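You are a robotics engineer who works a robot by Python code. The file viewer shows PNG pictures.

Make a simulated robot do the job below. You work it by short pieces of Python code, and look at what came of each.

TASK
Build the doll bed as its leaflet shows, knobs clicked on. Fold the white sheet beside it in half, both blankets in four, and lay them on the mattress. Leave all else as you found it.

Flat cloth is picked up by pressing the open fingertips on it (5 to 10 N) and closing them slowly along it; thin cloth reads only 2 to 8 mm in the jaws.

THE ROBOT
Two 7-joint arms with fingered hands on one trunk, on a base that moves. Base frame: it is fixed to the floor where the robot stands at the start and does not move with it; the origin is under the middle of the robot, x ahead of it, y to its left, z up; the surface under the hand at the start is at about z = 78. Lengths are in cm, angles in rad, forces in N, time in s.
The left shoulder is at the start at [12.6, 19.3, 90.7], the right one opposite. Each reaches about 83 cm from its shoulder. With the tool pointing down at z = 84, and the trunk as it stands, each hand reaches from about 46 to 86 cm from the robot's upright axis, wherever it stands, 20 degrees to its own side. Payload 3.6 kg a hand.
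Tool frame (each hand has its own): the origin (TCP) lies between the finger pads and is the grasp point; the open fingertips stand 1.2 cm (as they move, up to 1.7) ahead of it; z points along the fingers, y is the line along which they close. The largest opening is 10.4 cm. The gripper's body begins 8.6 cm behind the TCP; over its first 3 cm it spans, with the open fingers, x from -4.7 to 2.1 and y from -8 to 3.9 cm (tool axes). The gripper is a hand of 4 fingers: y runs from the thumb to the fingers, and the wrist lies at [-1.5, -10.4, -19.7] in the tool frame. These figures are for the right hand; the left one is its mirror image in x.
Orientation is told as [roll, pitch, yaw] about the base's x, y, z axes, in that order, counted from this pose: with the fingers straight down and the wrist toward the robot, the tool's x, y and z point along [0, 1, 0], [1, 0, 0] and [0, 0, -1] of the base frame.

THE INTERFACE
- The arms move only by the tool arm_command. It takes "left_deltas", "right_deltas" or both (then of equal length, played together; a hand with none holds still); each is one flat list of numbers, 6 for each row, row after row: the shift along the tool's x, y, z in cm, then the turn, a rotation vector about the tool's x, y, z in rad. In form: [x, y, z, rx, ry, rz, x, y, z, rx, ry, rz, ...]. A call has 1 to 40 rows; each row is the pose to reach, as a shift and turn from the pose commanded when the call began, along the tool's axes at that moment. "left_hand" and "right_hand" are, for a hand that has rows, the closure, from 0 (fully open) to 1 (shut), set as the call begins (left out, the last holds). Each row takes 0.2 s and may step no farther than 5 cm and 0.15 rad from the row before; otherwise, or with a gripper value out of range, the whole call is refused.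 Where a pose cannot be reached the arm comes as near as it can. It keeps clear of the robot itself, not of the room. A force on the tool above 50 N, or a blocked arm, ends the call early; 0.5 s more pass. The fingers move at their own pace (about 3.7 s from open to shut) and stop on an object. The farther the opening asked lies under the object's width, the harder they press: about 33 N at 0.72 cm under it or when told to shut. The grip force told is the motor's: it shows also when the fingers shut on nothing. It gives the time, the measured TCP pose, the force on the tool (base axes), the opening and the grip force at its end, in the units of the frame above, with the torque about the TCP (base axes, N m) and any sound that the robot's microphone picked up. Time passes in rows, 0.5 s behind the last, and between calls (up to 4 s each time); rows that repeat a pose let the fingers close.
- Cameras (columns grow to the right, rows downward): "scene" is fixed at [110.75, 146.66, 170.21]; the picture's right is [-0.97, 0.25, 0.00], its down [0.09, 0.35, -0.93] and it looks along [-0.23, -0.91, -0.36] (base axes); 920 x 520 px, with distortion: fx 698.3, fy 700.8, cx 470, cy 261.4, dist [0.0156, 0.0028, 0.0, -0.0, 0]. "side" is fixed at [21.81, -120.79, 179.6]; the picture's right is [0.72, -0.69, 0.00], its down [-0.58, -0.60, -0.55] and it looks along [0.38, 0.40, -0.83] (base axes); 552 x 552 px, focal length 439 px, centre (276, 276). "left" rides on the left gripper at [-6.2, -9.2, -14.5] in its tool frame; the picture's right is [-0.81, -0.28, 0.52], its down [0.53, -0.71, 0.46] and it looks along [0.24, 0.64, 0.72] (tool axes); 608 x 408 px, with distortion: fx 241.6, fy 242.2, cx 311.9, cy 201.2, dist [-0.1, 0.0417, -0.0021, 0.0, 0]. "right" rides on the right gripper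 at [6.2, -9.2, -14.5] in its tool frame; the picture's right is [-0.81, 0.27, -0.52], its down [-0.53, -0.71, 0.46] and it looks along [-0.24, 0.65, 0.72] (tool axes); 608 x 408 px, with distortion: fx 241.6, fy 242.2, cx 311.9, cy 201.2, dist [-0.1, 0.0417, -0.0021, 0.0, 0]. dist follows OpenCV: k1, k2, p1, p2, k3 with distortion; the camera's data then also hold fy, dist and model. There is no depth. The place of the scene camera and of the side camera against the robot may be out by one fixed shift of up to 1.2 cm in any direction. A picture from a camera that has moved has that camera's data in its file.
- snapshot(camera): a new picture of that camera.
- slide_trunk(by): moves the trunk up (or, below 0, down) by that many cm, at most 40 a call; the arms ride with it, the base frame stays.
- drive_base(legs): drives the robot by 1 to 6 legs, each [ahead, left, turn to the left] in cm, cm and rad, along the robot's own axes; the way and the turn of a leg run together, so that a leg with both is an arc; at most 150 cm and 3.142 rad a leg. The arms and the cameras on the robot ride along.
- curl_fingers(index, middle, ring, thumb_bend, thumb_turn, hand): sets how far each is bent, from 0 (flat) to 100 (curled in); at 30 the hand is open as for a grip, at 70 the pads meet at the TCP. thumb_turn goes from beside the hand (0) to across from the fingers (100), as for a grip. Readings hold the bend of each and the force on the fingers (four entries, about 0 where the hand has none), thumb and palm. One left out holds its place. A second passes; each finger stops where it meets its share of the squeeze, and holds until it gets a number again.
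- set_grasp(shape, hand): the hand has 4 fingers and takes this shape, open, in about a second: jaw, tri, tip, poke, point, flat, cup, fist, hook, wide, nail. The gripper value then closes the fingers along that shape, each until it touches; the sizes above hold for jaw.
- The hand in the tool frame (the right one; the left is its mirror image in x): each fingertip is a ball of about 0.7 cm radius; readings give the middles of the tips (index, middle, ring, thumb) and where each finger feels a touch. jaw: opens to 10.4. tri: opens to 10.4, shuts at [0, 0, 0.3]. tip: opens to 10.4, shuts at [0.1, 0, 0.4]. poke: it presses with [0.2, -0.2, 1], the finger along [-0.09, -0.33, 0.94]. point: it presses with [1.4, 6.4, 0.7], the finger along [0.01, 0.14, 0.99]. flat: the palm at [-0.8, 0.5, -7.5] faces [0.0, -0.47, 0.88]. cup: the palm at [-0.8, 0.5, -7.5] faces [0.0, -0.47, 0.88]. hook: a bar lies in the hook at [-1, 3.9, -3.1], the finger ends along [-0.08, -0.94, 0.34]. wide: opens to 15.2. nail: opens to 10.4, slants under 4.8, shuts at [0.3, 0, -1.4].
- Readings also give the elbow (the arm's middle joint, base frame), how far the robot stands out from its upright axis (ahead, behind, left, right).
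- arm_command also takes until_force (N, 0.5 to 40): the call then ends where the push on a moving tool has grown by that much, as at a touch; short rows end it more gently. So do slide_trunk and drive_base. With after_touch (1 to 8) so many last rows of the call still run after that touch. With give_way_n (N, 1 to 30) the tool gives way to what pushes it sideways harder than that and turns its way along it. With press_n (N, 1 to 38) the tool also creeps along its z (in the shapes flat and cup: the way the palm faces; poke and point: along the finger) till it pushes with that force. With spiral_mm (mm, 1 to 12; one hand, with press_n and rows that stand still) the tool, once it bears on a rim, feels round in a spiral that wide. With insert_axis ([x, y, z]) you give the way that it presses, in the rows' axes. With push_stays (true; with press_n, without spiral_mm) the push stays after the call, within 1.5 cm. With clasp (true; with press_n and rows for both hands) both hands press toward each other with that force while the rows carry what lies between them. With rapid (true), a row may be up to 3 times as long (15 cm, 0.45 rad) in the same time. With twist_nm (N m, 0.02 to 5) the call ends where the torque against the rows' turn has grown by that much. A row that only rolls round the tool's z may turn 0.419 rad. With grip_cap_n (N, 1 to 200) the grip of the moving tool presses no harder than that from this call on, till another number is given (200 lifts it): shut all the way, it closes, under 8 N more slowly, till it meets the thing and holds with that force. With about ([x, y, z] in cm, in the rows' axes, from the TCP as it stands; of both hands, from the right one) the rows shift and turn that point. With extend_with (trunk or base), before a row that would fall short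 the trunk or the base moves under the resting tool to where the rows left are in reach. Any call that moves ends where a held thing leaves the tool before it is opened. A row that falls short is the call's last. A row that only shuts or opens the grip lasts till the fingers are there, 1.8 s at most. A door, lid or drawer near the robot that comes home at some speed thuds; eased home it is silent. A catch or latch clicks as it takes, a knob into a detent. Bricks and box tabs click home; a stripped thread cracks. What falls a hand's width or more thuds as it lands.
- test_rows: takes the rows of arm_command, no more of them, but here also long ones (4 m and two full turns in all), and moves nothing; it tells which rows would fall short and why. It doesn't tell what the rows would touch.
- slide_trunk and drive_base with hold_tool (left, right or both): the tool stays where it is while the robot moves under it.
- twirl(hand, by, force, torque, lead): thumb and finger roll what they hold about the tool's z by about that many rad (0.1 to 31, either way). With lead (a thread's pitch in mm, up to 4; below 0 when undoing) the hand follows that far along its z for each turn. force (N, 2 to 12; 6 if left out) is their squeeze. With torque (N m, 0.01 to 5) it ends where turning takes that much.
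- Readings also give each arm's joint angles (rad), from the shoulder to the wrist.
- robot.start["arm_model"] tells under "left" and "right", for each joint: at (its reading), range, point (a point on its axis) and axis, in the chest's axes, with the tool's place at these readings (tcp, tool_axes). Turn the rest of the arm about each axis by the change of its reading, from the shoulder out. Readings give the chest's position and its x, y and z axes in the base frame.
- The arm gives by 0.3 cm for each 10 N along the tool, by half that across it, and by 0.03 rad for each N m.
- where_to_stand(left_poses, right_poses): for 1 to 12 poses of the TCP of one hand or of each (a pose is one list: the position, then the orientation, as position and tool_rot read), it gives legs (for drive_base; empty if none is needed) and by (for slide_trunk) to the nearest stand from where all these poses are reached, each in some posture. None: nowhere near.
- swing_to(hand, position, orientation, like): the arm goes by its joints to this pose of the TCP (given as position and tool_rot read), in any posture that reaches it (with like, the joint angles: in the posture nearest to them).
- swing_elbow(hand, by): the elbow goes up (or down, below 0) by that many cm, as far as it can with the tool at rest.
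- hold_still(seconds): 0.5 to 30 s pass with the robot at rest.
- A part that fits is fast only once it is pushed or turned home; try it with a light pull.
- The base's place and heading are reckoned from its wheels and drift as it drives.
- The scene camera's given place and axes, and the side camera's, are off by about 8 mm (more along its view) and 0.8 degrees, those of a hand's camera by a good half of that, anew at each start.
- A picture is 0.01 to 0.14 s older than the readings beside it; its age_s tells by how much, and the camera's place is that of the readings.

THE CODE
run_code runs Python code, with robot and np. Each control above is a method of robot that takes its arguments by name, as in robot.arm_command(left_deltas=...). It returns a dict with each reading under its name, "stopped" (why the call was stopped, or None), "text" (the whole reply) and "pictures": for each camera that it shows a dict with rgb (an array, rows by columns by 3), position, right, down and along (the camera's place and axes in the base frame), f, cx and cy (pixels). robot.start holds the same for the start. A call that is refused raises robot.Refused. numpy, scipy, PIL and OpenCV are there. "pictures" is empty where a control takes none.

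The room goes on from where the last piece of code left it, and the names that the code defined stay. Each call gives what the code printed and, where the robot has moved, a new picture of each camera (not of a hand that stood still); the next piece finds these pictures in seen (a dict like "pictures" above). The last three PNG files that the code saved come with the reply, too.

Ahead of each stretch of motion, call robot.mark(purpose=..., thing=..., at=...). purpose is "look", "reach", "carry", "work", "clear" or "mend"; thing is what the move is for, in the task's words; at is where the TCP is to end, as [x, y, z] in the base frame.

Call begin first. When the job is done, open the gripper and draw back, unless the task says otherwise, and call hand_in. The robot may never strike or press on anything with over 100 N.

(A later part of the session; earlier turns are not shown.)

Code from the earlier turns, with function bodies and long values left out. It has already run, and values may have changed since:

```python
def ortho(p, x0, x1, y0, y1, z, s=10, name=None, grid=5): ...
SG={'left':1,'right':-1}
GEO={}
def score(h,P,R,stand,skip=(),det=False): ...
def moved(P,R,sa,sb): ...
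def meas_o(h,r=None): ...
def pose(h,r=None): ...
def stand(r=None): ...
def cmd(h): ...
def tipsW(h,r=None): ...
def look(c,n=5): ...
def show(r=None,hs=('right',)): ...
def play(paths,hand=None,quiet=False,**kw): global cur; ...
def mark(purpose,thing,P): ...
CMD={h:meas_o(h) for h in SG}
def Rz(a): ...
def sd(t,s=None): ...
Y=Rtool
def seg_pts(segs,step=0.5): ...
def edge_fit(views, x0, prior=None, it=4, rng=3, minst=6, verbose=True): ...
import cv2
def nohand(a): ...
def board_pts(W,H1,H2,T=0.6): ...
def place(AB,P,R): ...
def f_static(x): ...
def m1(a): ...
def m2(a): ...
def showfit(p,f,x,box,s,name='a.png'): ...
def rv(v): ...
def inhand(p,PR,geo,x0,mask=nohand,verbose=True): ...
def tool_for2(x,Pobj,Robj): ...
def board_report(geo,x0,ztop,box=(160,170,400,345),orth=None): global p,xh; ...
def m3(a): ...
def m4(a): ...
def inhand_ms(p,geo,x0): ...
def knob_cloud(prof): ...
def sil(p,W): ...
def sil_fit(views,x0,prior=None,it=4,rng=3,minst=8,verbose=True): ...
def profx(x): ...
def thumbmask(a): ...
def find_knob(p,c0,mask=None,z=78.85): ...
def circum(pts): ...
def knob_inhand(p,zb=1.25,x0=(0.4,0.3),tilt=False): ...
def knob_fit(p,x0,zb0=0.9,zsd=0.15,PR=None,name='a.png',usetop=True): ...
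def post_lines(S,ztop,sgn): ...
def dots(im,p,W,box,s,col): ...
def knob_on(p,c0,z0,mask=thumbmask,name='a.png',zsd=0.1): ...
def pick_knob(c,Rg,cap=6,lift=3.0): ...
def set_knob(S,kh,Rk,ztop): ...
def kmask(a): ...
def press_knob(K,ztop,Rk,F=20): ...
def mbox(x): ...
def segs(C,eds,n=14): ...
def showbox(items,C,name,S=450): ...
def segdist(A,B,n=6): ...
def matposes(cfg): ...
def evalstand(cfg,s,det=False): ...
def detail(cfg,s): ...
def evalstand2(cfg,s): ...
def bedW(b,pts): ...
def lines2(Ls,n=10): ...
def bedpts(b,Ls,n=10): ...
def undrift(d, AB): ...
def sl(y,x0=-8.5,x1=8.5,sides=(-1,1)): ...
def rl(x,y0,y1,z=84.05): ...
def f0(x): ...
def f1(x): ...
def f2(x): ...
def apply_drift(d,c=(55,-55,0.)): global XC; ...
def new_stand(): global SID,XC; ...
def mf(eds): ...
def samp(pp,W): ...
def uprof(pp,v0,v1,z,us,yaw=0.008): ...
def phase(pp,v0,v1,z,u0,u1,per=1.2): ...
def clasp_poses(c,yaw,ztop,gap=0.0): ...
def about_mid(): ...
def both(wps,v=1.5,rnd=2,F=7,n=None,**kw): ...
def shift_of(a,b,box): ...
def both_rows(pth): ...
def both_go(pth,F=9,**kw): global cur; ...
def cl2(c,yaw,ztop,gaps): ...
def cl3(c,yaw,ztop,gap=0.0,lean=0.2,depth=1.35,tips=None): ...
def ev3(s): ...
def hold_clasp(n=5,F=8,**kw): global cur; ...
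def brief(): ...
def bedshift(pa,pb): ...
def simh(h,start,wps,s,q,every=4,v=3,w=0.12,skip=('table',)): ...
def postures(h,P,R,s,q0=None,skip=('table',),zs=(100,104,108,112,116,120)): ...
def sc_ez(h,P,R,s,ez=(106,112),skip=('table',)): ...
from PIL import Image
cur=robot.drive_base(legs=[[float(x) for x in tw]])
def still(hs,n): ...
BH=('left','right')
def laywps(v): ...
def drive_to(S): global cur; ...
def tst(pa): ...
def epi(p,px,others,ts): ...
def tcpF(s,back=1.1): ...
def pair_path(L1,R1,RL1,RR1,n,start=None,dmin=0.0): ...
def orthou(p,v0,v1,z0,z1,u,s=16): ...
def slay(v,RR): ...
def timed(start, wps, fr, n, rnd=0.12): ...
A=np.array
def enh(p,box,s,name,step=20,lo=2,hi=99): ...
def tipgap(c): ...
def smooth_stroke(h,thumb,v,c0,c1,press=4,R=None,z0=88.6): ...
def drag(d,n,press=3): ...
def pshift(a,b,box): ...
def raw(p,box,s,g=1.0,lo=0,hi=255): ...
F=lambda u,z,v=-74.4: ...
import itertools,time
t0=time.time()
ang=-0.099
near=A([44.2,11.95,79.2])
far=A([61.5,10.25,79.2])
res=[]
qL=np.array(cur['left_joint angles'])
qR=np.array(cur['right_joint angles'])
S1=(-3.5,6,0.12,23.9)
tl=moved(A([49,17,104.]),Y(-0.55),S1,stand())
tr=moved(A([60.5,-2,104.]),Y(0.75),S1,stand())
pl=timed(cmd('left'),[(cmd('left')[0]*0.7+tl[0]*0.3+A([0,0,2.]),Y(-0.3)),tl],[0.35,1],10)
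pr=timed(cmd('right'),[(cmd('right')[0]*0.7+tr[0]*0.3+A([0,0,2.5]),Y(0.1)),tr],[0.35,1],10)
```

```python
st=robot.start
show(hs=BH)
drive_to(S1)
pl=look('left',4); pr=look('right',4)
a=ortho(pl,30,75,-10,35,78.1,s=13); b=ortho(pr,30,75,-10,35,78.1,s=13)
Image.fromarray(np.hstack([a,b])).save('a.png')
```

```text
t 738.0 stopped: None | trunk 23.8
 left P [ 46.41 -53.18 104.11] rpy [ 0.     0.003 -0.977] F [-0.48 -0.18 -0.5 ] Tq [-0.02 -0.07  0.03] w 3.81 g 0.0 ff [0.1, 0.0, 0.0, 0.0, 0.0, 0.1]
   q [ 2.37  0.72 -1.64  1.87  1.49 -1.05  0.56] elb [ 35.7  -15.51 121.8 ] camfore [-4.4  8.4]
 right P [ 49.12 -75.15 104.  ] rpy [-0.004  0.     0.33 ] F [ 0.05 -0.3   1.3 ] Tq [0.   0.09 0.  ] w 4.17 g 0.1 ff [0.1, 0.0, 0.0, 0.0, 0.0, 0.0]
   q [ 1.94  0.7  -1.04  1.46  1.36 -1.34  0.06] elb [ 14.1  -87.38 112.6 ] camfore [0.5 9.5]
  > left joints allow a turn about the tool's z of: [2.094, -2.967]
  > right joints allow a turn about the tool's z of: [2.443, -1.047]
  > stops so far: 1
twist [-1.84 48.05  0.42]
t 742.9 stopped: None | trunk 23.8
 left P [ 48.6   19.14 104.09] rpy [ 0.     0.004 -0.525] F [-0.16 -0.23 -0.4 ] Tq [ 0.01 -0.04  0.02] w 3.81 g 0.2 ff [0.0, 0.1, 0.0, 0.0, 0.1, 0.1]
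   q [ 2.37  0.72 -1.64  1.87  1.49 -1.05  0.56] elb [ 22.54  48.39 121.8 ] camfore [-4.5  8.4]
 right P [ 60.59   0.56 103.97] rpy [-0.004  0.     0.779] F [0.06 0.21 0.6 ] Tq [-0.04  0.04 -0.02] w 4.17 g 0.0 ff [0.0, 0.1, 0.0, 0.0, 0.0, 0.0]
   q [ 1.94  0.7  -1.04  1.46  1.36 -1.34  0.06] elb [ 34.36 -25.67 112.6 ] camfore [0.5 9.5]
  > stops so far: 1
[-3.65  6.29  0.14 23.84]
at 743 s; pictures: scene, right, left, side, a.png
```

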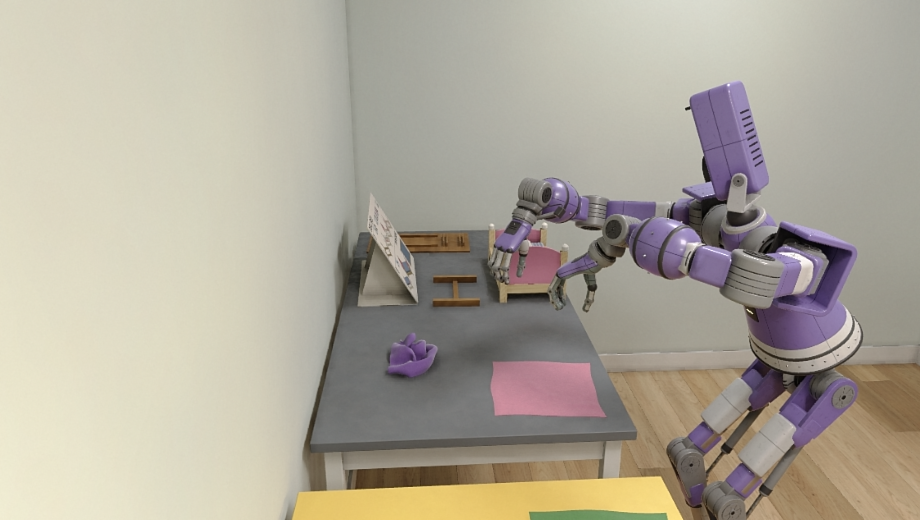

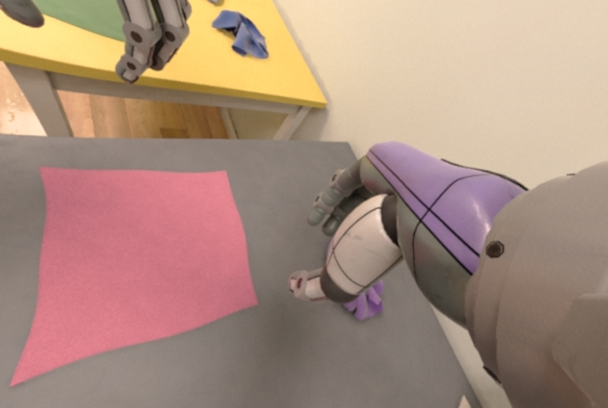

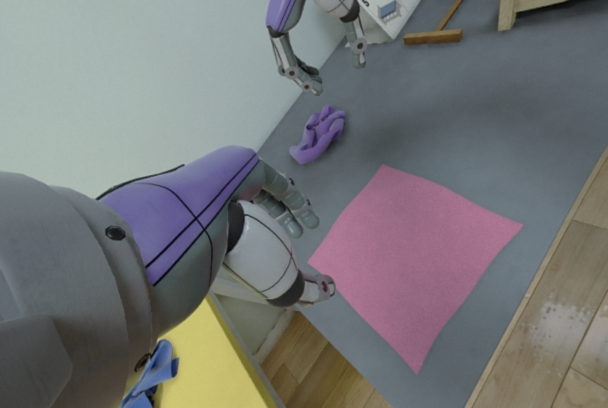

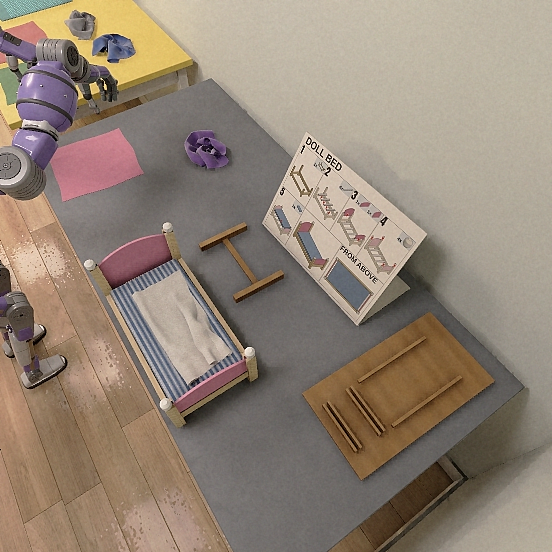

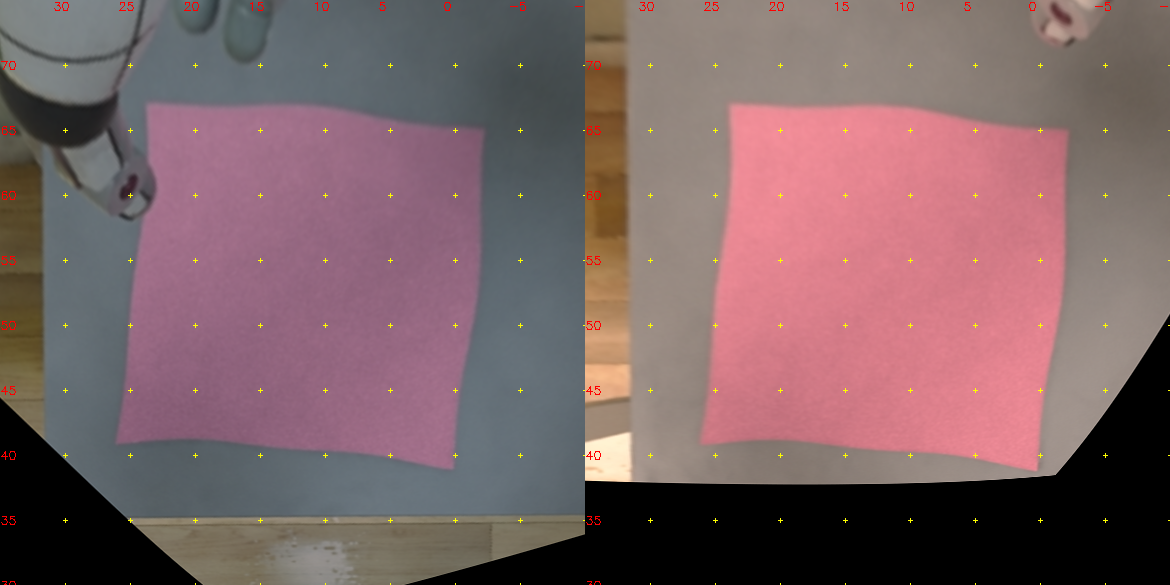

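```python
apply_drift([-0.05,-0.87,0])
def outline(p,u0,u1,v0,v1,z,s=20,fn=None):
    im=ortho(p,u0,u1,v0,v1,z,s=s,grid=0).astype(np.float32)
    f=fn(im) if fn else (im[...,0]-im[...,1])/(im.sum(2)+30)
    return cv2.GaussianBlur(f,(0,0),1.5)
pr=look('right',10); pl=look('left',10)
E={}
for nm,p in (('r',pr),('l',pl)):
    f=outline(p,36,72,-8,30,78.1)
    hi=np.median(f[300:400,300:400]); lo=np.median(f[20:50,300:400]); m=(f>(hi+lo)/2).astype(np.uint8)
    cs,_=cv2.findContours(m,cv2.RETR_EXTERNAL,cv2.CHAIN_APPROX_NONE); c=max(cs,key=len)[:,0]
    E[nm]=np.c_[72-(c[:,1]+.5)/20,30-(c[:,0]+.5)/20]
e=E['r']
for uu in (42,44,45,46,48,52,56,58,60,61,62,64):
    k=np.abs(e[:,0]-uu)<0.15; print(uu,e[k,1].min().round(2),e[k,1].max().round(2),((e[k,1].min()+e[k,1].max())/2).round(2))
im=np.full((900,1100,3),255,np.uint8)
for nm,col in (('r',(255,0,0)),('l',(0,0,255))):
    e=E[nm]
    for u_,v_ in e:
        if -2<v_<24 and u_>63: cv2.circle(im,(int((25-v_)*40),int((68-u_)*100)),1,col,-1)
        if -0<v_<25 and u_<42: cv2.circle(im,(int((25-v_)*40),int((46.5-u_)*100)),1,col,-1)
Image.fromarray(im).save('a.png')
```

```text
42 -0.88 25.08 12.1
44 -1.12 24.78 11.82
45 -1.27 24.62 11.68
46 -1.43 24.52 11.55
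48 -1.82 24.42 11.3
52 -2.58 24.12 10.77
56 -2.77 23.58 10.4
58 -2.77 23.28 10.25
60 -2.77 23.02 10.12
61 -2.83 22.92 10.05
62 -2.88 22.88 10.0
64 -2.98 22.92 9.98
at 743 s; pictures: a.png
```

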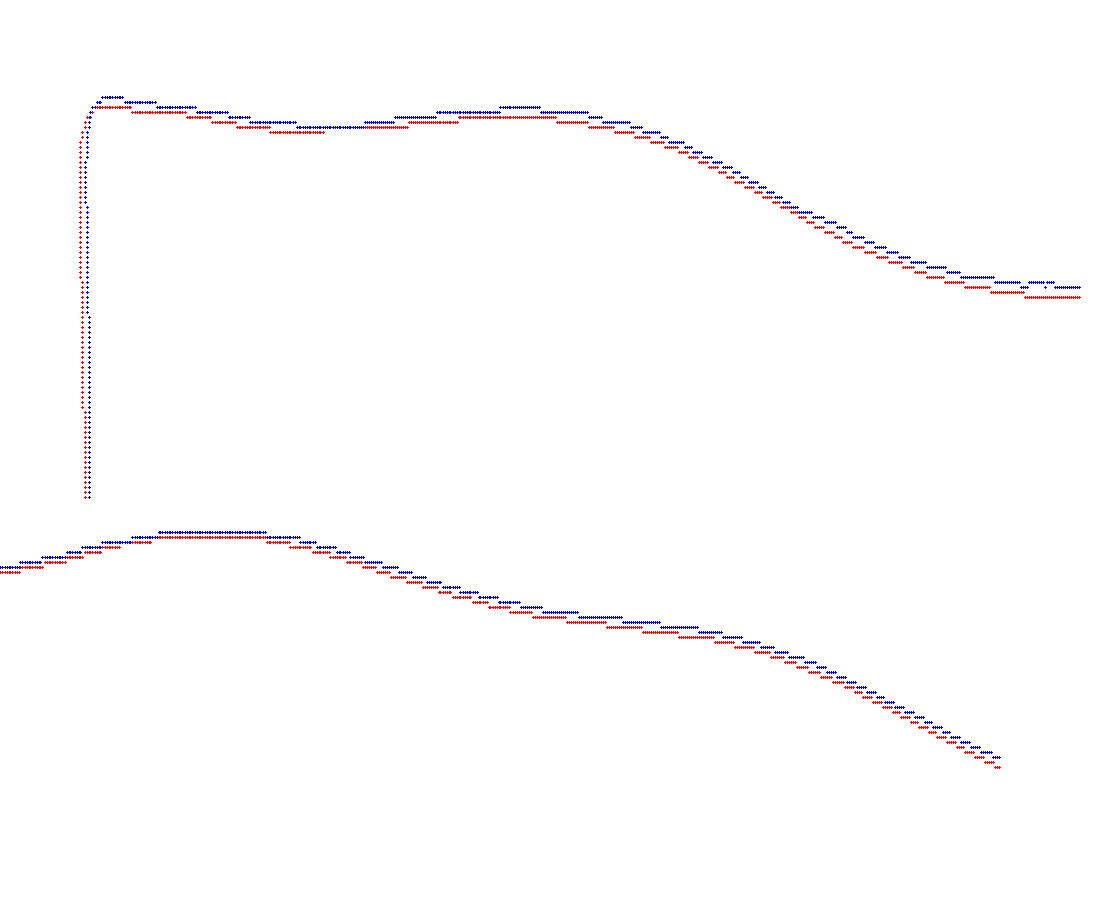

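```python
for h in BH: CMD[h]=meas_o(h)
ang=-0.098
RL=Y(-np.pi/2+ang); RR=Y(np.pi/2+ang)
PN=A([44.3,11.78,79.45]); PF=A([62.2,10.0,79.45])
n=16
pl=timed(cmd('left'),[(PN+A([0.3,0.5,6]),RL),(PN,RL)],[0.7,1],n)
pr=timed(cmd('right'),[(PF+A([0,-0.6,6]),RR),(PF,RR)],[0.7,1],n)
if tst({'left':pl,'right':pr}):
    play({'left':pl,'right':pr})
    for h in BH: print(tipsW(h))
```

```text
t 746.5 stopped: None | trunk 23.9
 left P [44.27 11.83 79.47] rpy [ 0.    -0.002 -1.668] F [-0.16 -0.23 -0.3 ] Tq [ 0.   -0.01  0.  ] w 3.81 g 0.1 ff [0.1, 0.0, 0.0, 0.1, 0.0, 0.1]
   q [ 1.79  0.48 -1.63  1.46  1.89 -0.95 -1.04] elb [ 26.62  41.63 106.2 ] camfore [3.4 8.8]
 right P [62.14 10.07 79.43] rpy [0.    0.    1.471] F [ 0.53 -0.11  1.2 ] Tq [-0.04  0.06  0.03] w 4.17 g 0.0 ff [0.0, 0.0, 0.0, 0.0, 0.0, 0.1]
   q [ 1.68  0.16 -1.01  0.53  1.56 -1.16 -1.19] elb [ 35.87 -10.46 104.1 ] camfore [5.3 7.8]
  > left joints allow a turn about the tool's z of: [1.92, -3.316]
  > right joints allow a turn about the tool's z of: [2.443, 0.0]
  > stops so far: 1
[[43.34  9.21 79.  ]
 [45.09  8.88 79.04]
 [46.77  8.82 79.48]
 [44.66 14.59 79.16]]
[[61.85 12.91 78.96]
 [63.46 12.76 79.03]
 [65.21 12.67 79.45]
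 [61.9   7.29 79.12]]
at 746 s; pictures: scene, right, left, side
```

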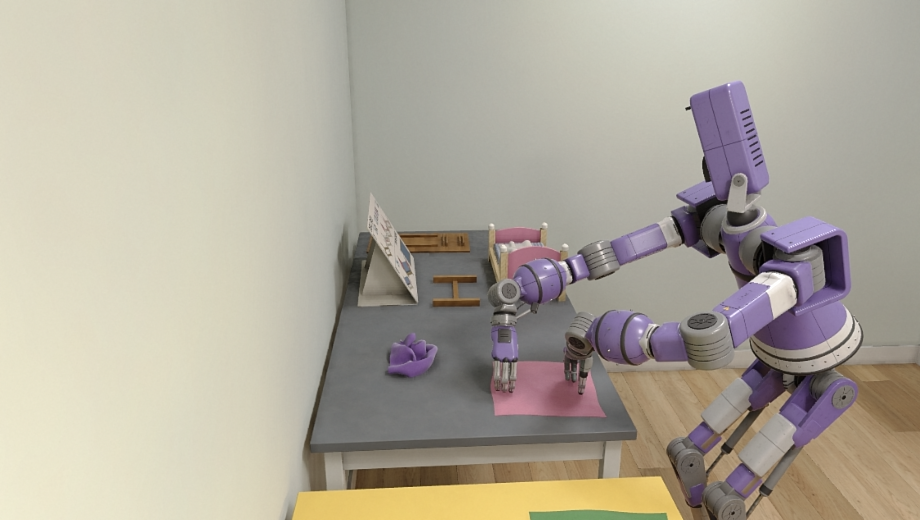

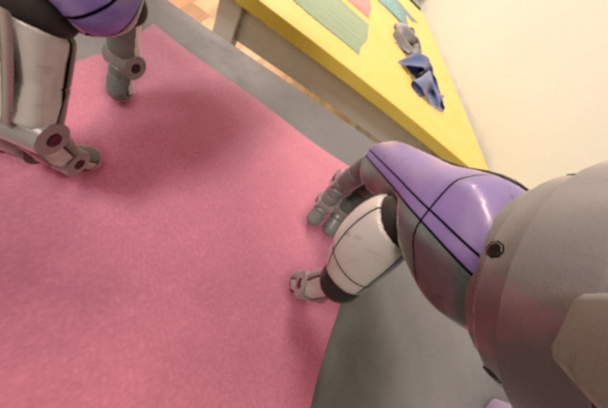

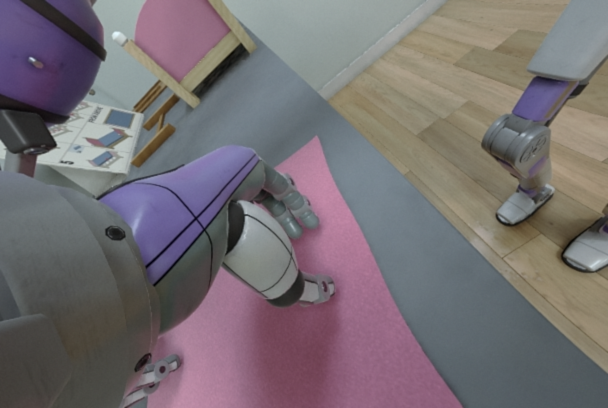

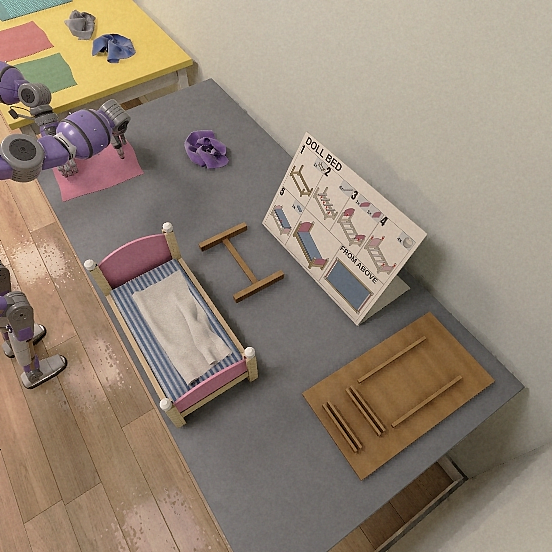

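```python
mark('work','pink blanket',[44.3,11.78,79.1])
RL2=Rz(-np.pi/2+ang)@Y(0,0.02); RR2=Rz(np.pi/2+ang)@Y(0,0.02)
play({'left':[(PN-A([0,0,0.2]),RL2)]*6,'right':[(PF-A([0,0,0.2]),RR2)]*6},press_n=6)
for h in BH: print(tipsW(h))
```

```text
t 748.2 stopped: None | trunk 23.9
 left P [44.31 11.8  79.28] rpy [ 0.004 -0.016 -1.668] F [-0.49 -0.69  5.3 ] Tq [ 0.2  -0.03  0.02] w 4.02 g 0.2 ff [0.0, 0.0, 0.0, 0.1, 0.0, 0.1]
   q [ 1.77  0.48 -1.62  1.45  1.89 -0.94 -1.06] elb [ 26.43  41.59 105.9 ] camfore [3.4 8.8]
 right P [62.16 10.11 79.28] rpy [-0.002 -0.014  1.47 ] F [0.54 0.4  7.  ] Tq [-0.25  0.06  0.  ] w 4.11 g 0.0 ff [0.1, 0.0, 0.1, 0.1, 0.0, 0.0]
   q [ 1.68  0.15 -1.    0.52  1.57 -1.16 -1.21] elb [ 35.86 -10.36 104.  ] camfore [5.3 7.8]
  > left_mean force: [-0.67, -0.18, 6.58]
  > right_mean force: [0.11, -0.09, 5.76]
  > left joints allow a turn about the tool's z of: [2.094, -0.524]
  > right joints allow a turn about the tool's z of: [2.443, 0.0]
  > stops so far: 1
[[43.39  9.18 78.84]
 [45.13  8.85 78.89]
 [46.81  8.8  79.34]
 [44.58 14.76 78.83]]
[[61.87 12.96 78.85]
 [63.49 12.81 78.92]
 [65.24 12.71 79.35]
 [61.79  7.22 79.  ]]
at 748 s; pictures: scene, side
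```

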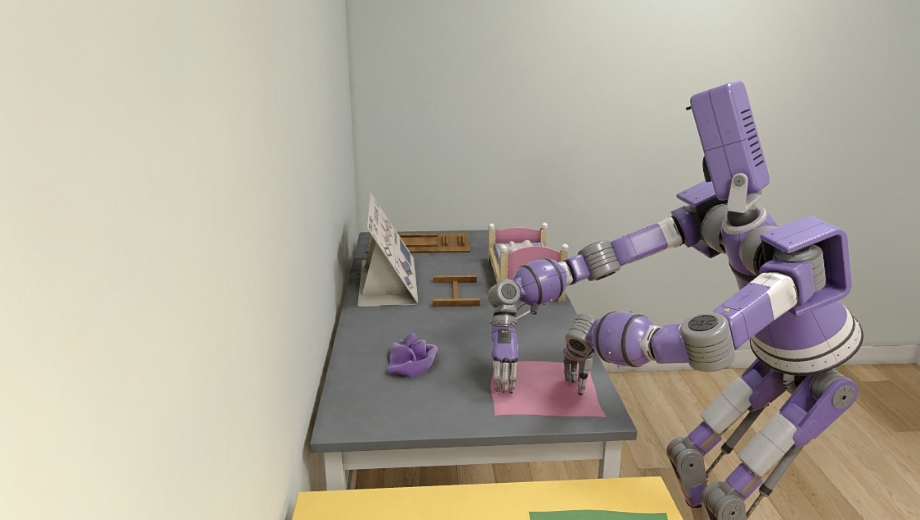

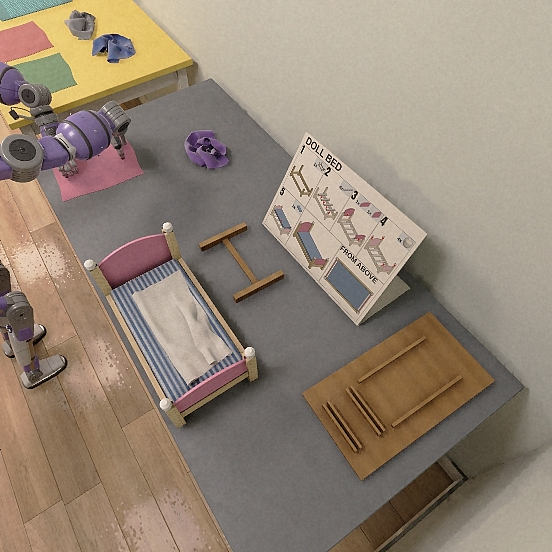

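```python
RL2=Rz(-np.pi/2+ang)@Y(0,-0.025); RR2=Rz(np.pi/2+ang)@Y(0,-0.025)
play({'left':[(cmd('left')[0]-A([0,0,0.1]),RL2)]*5,'right':[(cmd('right')[0]-A([0,0,0.1]),RR2)]*5},press_n=6)
for h in BH: print(tipsW(h))
```

```text
t 749.7 stopped: None | trunk 23.9
 left P [44.31 11.74 79.22] rpy [-0.005  0.01  -1.667] F [-0.64 -0.42  6.2 ] Tq [-0.14  0.04 -0.03] w 4.29 g 0.0 ff [0.1, 0.1, 0.0, 0.0, 0.0, 0.0]
   q [ 1.78  0.47 -1.63  1.45  1.87 -0.95 -1.03] elb [ 26.79  41.25 106.1 ] camfore [3.4 8.8]
 right P [62.18 10.15 79.22] rpy [0.    0.01  1.472] F [ 1.12 -0.01  5.  ] Tq [ 0.09  0.05 -0.01] w 4.26 g 0.1 ff [0.0, 0.0, 0.0, 0.0, 0.0, 0.1]
   q [ 1.69  0.13 -1.01  0.49  1.55 -1.16 -1.21] elb [ 35.95  -9.74 104.4 ] camfore [5.4 7.8]
  > left_mean force: [-0.54, -0.42, 5.84]
  > right_mean force: [0.78, -0.01, 5.18]
  > left joints allow a turn about the tool's z of: [1.745, -3.316]
  > right joints allow a turn about the tool's z of: [2.269, 0.0]
  > stops so far: 1
[[43.57  9.02 78.98]
 [45.2   8.93 78.88]
 [46.82  8.74 79.18]
 [44.59 14.54 78.93]]
[[61.89 12.99 78.72]
 [63.5  12.84 78.79]
 [65.25 12.75 79.21]
 [61.82  7.25 79.01]]
at 750 s; pictures: scene, side
```

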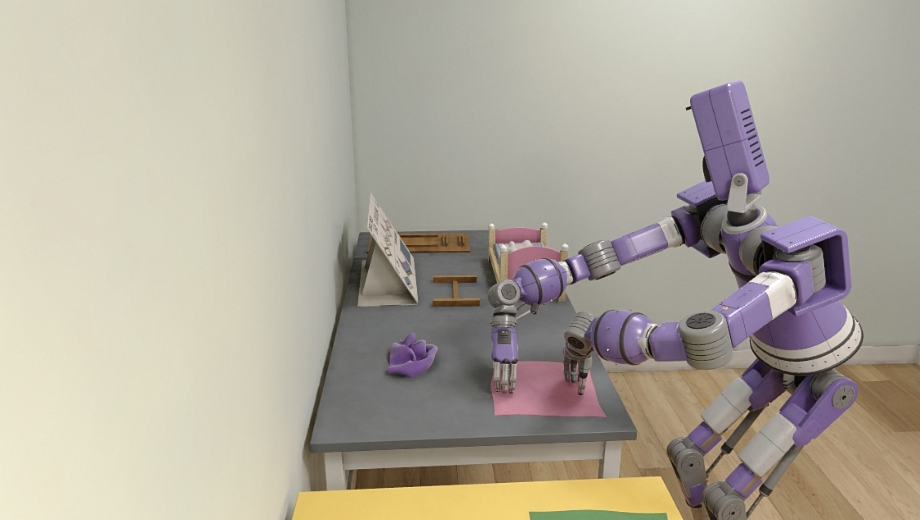

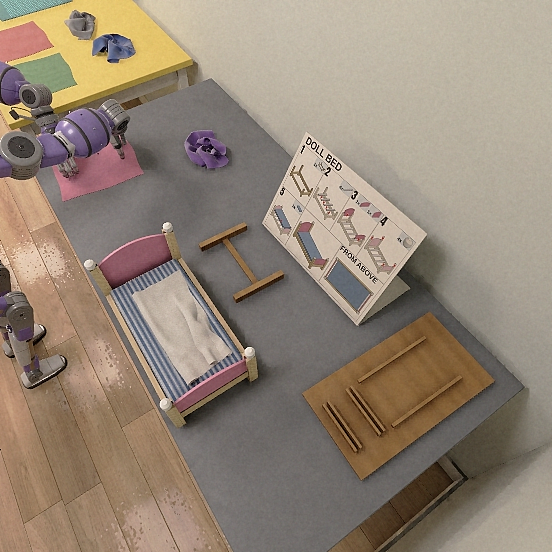

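```python
RL2=Rz(-np.pi/2+ang)@Y(0,-0.003); RR2=Rz(np.pi/2+ang)@Y(0,-0.003)
play({'left':[(cmd('left')[0]-A([0,0,0.1]),RL2)]*12,'right':[(cmd('right')[0]-A([0,0,0.1]),RR2)]*12},{'left':1,'right':1},press_n=6.5,grip_cap_n=10)
for h in BH: print(tipsW(h))
pl=look('left',3); pr=look('right',3); c=look('scene',4)
Image.fromarray(np.vstack([pl['rgb'],pr['rgb']])).resize((912,1224)).save('a.png')
Image.fromarray(raw(c,(470,330,630,430),6)).save('b.png')
```

```text
t 752.5 stopped: None | trunk 23.9
 left P [44.36 11.78 79.38] rpy [ 0.005  0.012 -1.67 ] F [ 0.58 -1.01  5.  ] Tq [ 0.05 -0.03  0.  ] w 0.00 g 9.7 ff [0.1, 0.1, 0.0, 0.1, 0.1, 0.0]
   q [ 1.79  0.47 -1.63  1.46  1.87 -0.95 -1.03] elb [ 26.66  41.43 106.2 ] camfore [3.4 8.8]
 right P [62.18 10.13 79.29] rpy [0.005 0.01  1.472] F [ 0.28 -0.46  6.  ] Tq [-0.05  0.05  0.01] w 0.00 g 9.4 ff [0.1, 0.0, 0.0, 0.1, 0.1, 0.1]
   q [ 1.7   0.12 -1.01  0.46  1.55 -1.17 -1.22] elb [ 36.    -9.43 104.6 ] camfore [5.4 7.8]
  > left_mean force: [-0.05, -0.98, 7.08]
  > right_mean force: [-0.05, 0.33, 6.84]
  > left joints allow a turn about the tool's z of: [1.745, -3.316]
  > right joints allow a turn about the tool's z of: [2.269, 0.0]
  > stops so far: 1
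[[43.55 11.28 78.8 ]
 [45.4  11.2  78.85]
 [47.19 11.57 79.29]
 [44.58 12.41 79.04]]
[[61.56 10.79 78.92]
 [63.2  10.34 78.87]
 [64.95  9.89 79.26]
 [62.12  9.16 78.86]]
at 753 s; pictures: scene, right, left, side, a.png, b.png
```

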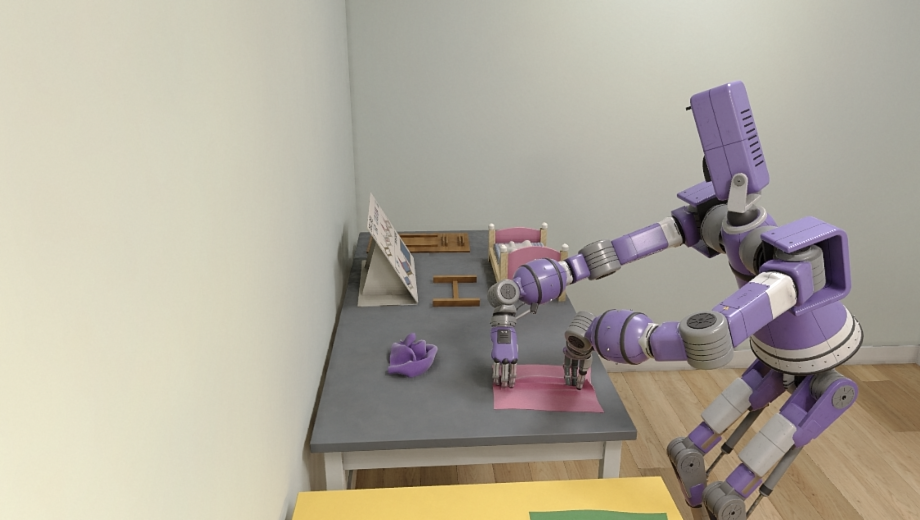

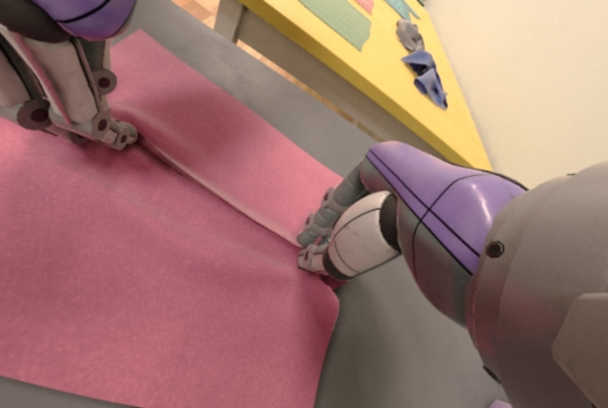

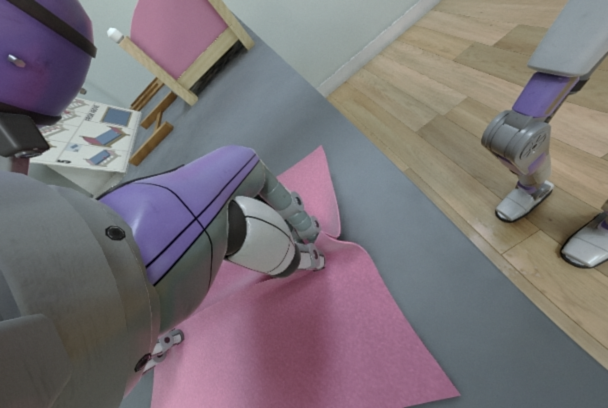

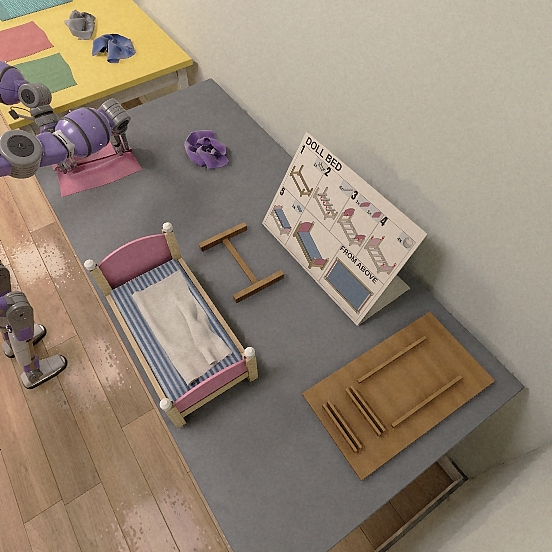

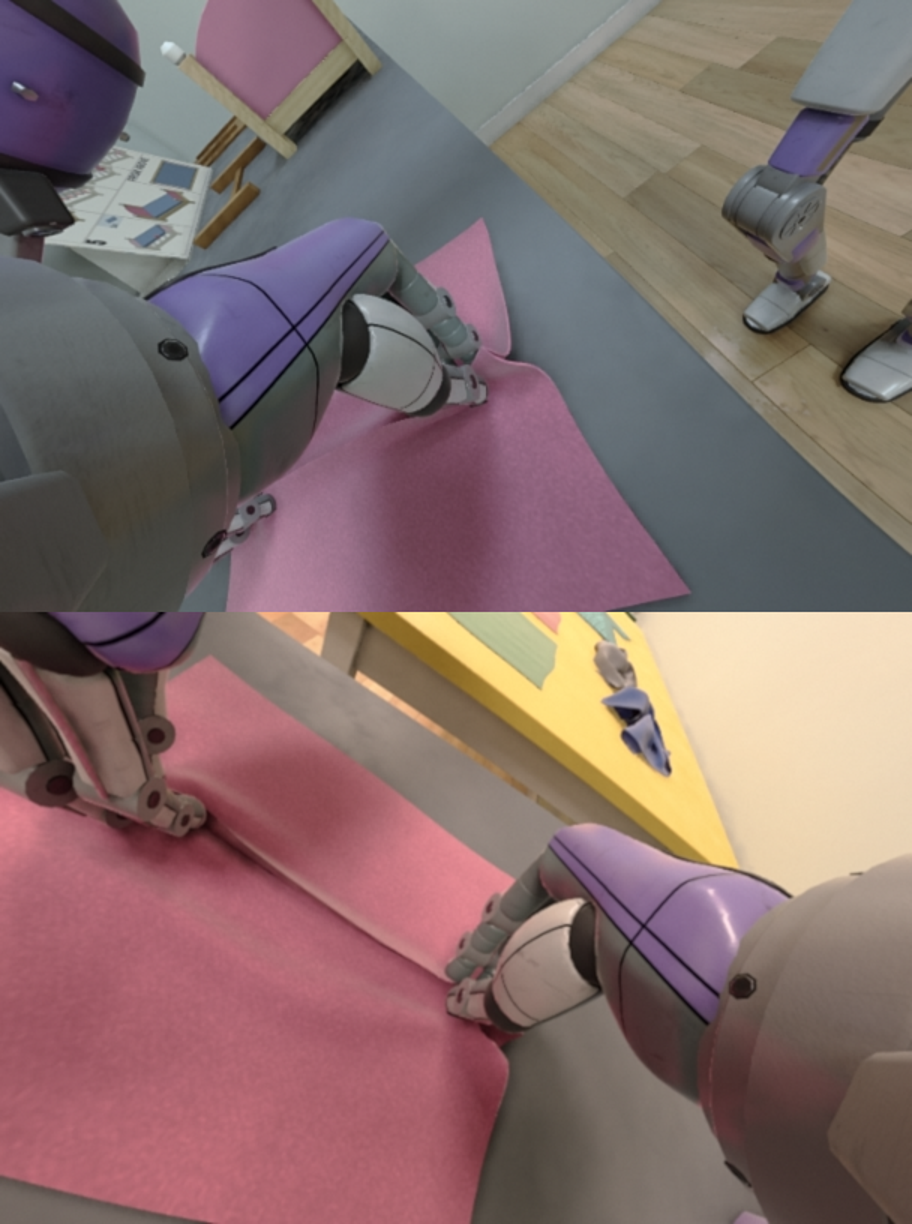

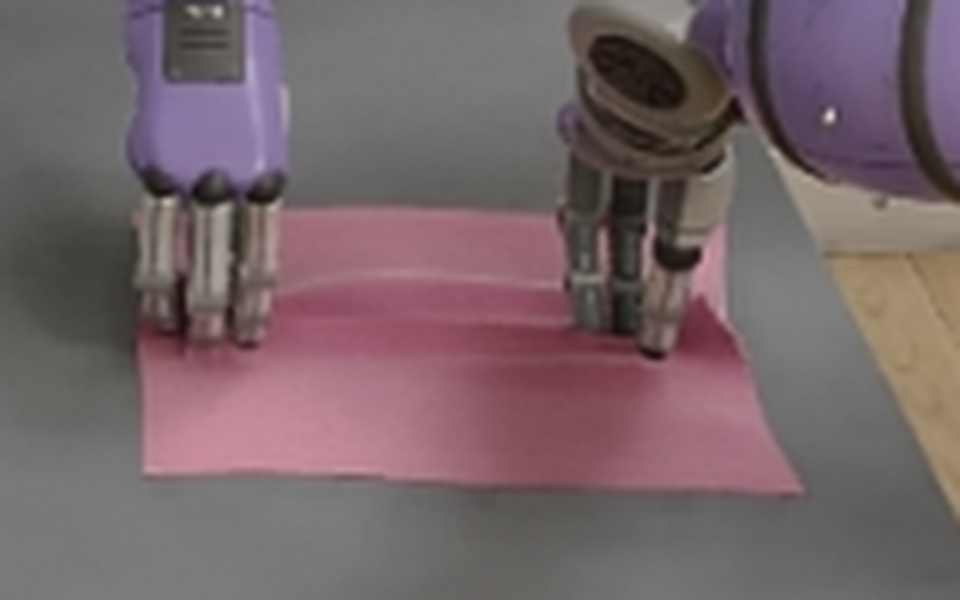

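```python
pl=look('left',8); pr=look('right',8); s=look('side',8)
a=enh(pl,(270,180,400,290),7,None,20); b=enh(pr,(60,100,360,330),3,None,20)
Image.fromarray(a).save('a.png'); Image.fromarray(b).save('b.png')
a=ortho(pl,34,72,-6,28,78.1,s=14); b=ortho(pr,34,72,-6,28,78.1,s=14)
Image.fromarray(np.hstack([a,b])).save('c.png')
```

```text
at 753 s; pictures: a.png, b.png, c.png
```

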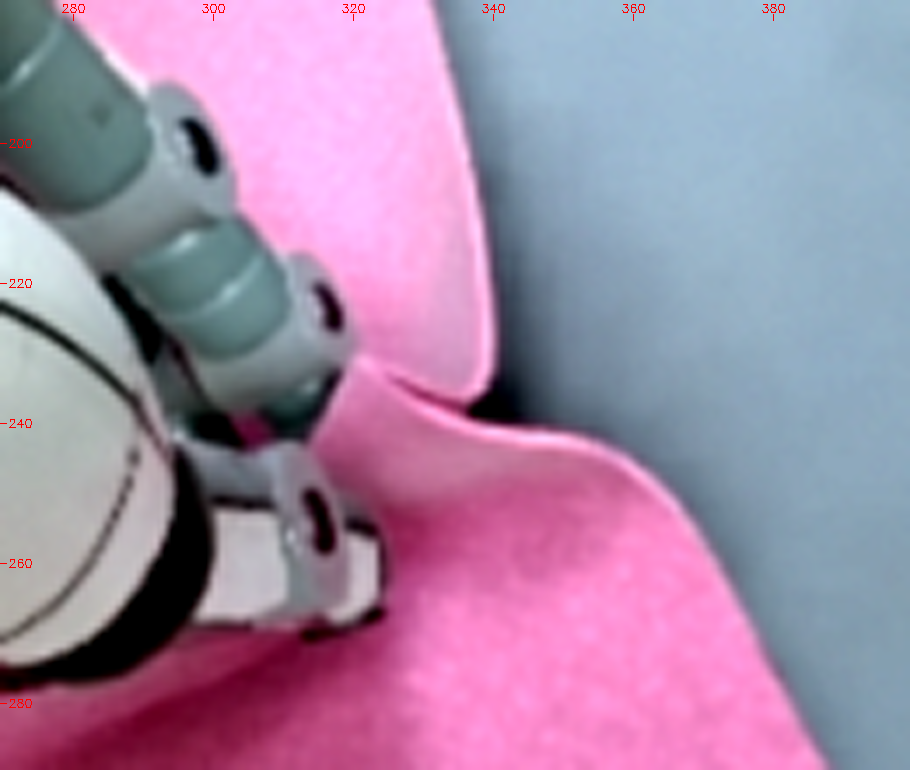

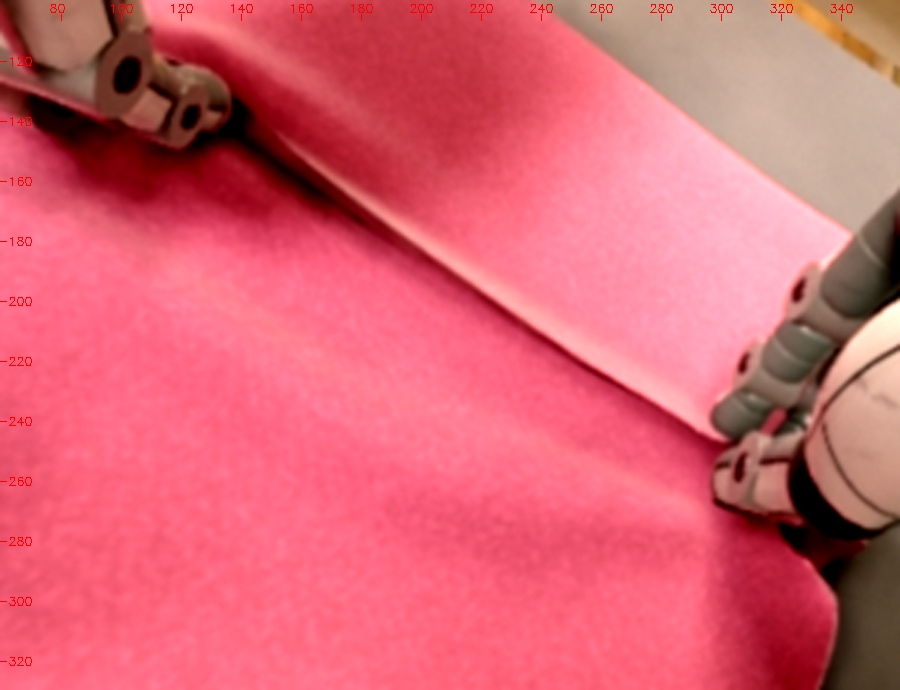

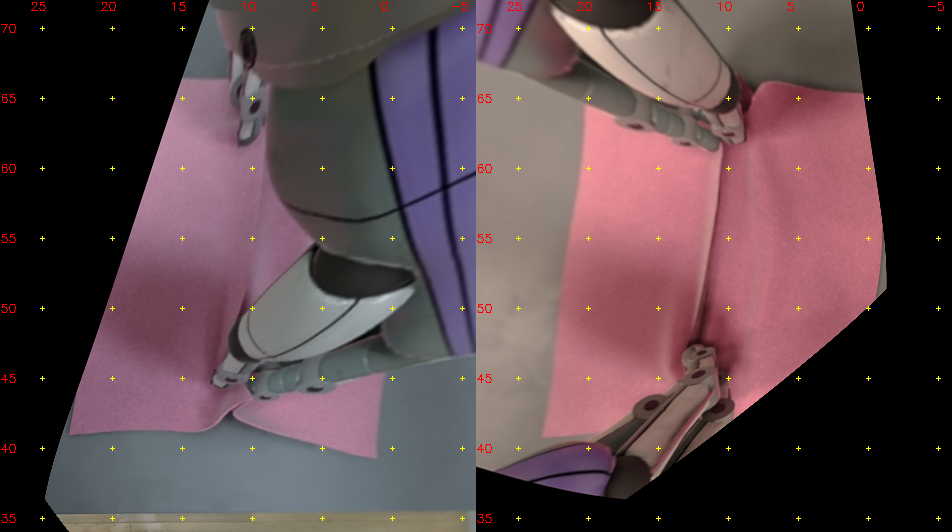

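```python
for h in BH: CMD[h]=meas_o(h)
L0,_=cmd('left'); R0,_=cmd('right')
L1=A([36.2,5.0,94.5]); R1=A([54.1,5.0,94.5])
RL=Y(-np.pi/2); RR=Y(np.pi/2)
mark('work','pink blanket',L1)
n=16
pl=timed(cmd('left'),[(L0+A([0,0,3]),cmd('left')[1]),(L0*0.6+L1*0.4+A([0,0,5.5]),Y(-np.pi/2-0.05)),(L1,RL)],[0.25,0.65,1],n)
pr=timed(cmd('right'),[(R0+A([0,0,3]),cmd('right')[1]),(R0*0.6+R1*0.4+A([0,0,5.5]),Y(np.pi/2-0.05)),(R1,RR)],[0.25,0.65,1],n)
print([round(np.linalg.norm(a[0]-b[0]),2) for a,b in zip(pl,pr)])
if tst({'left':pl,'right':pr}):
    play({'left':pl,'right':pr})
look('scene',1)
pl=look('left',3); pr=look('right',3); c=look('scene',4)
Image.fromarray(np.vstack([pl['rgb'],pr['rgb']])).resize((912,1224)).save('a.png')
Image.fromarray(raw(c,(490,280,670,420),5)).save('b.png')
```

```text
[np.float64(17.9), np.float64(17.9), np.float64(17.9), np.float64(17.9), np.float64(17.89), np.float64(17.89), np.float64(17.89), np.float64(17.88), np.float64(17.88), np.float64(17.88), np.float64(17.88), np.float64(17.88), np.float64(17.88), np.float64(17.89), np.float64(17.9), np.float64(17.9)]
t 756.1 stopped: None | trunk 23.8
 left P [36.18  5.   94.15] rpy [-0.003  0.    -1.578] F [ 0.43 -0.74 -0.6 ] Tq [ 0.04 -0.03  0.  ] w 0.00 g 9.8 ff [0.0, 0.0, 0.0, 0.0, 0.0, 0.1]
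   q [ 2.09  0.51 -1.61  1.96  1.77 -0.92 -0.34] elb [ 27.49  42.48 114.9 ] camfore [0.6 9.4]
 right P [54.02  4.91 94.1 ] rpy [-0.003  0.005  1.567] F [-0.67 -0.22  0.5 ] Tq [ 0.01  0.02 -0.02] w 0.00 g 9.7 ff [0.1, 0.0, 0.1, 0.1, 0.0, 0.0]
   q [ 1.7   0.59 -0.96  1.42  1.61 -1.4  -0.73] elb [ 34.34 -23.7  106.2 ] camfore [5.8 7.5]
  > left joints allow a turn about the tool's z of: [2.793, -2.967]
  > right joints allow a turn about the tool's z of: [3.84, -1.222]
  > stops so far: 1
at 757 s; pictures: scene, right, left, side, a.png, b.png
```

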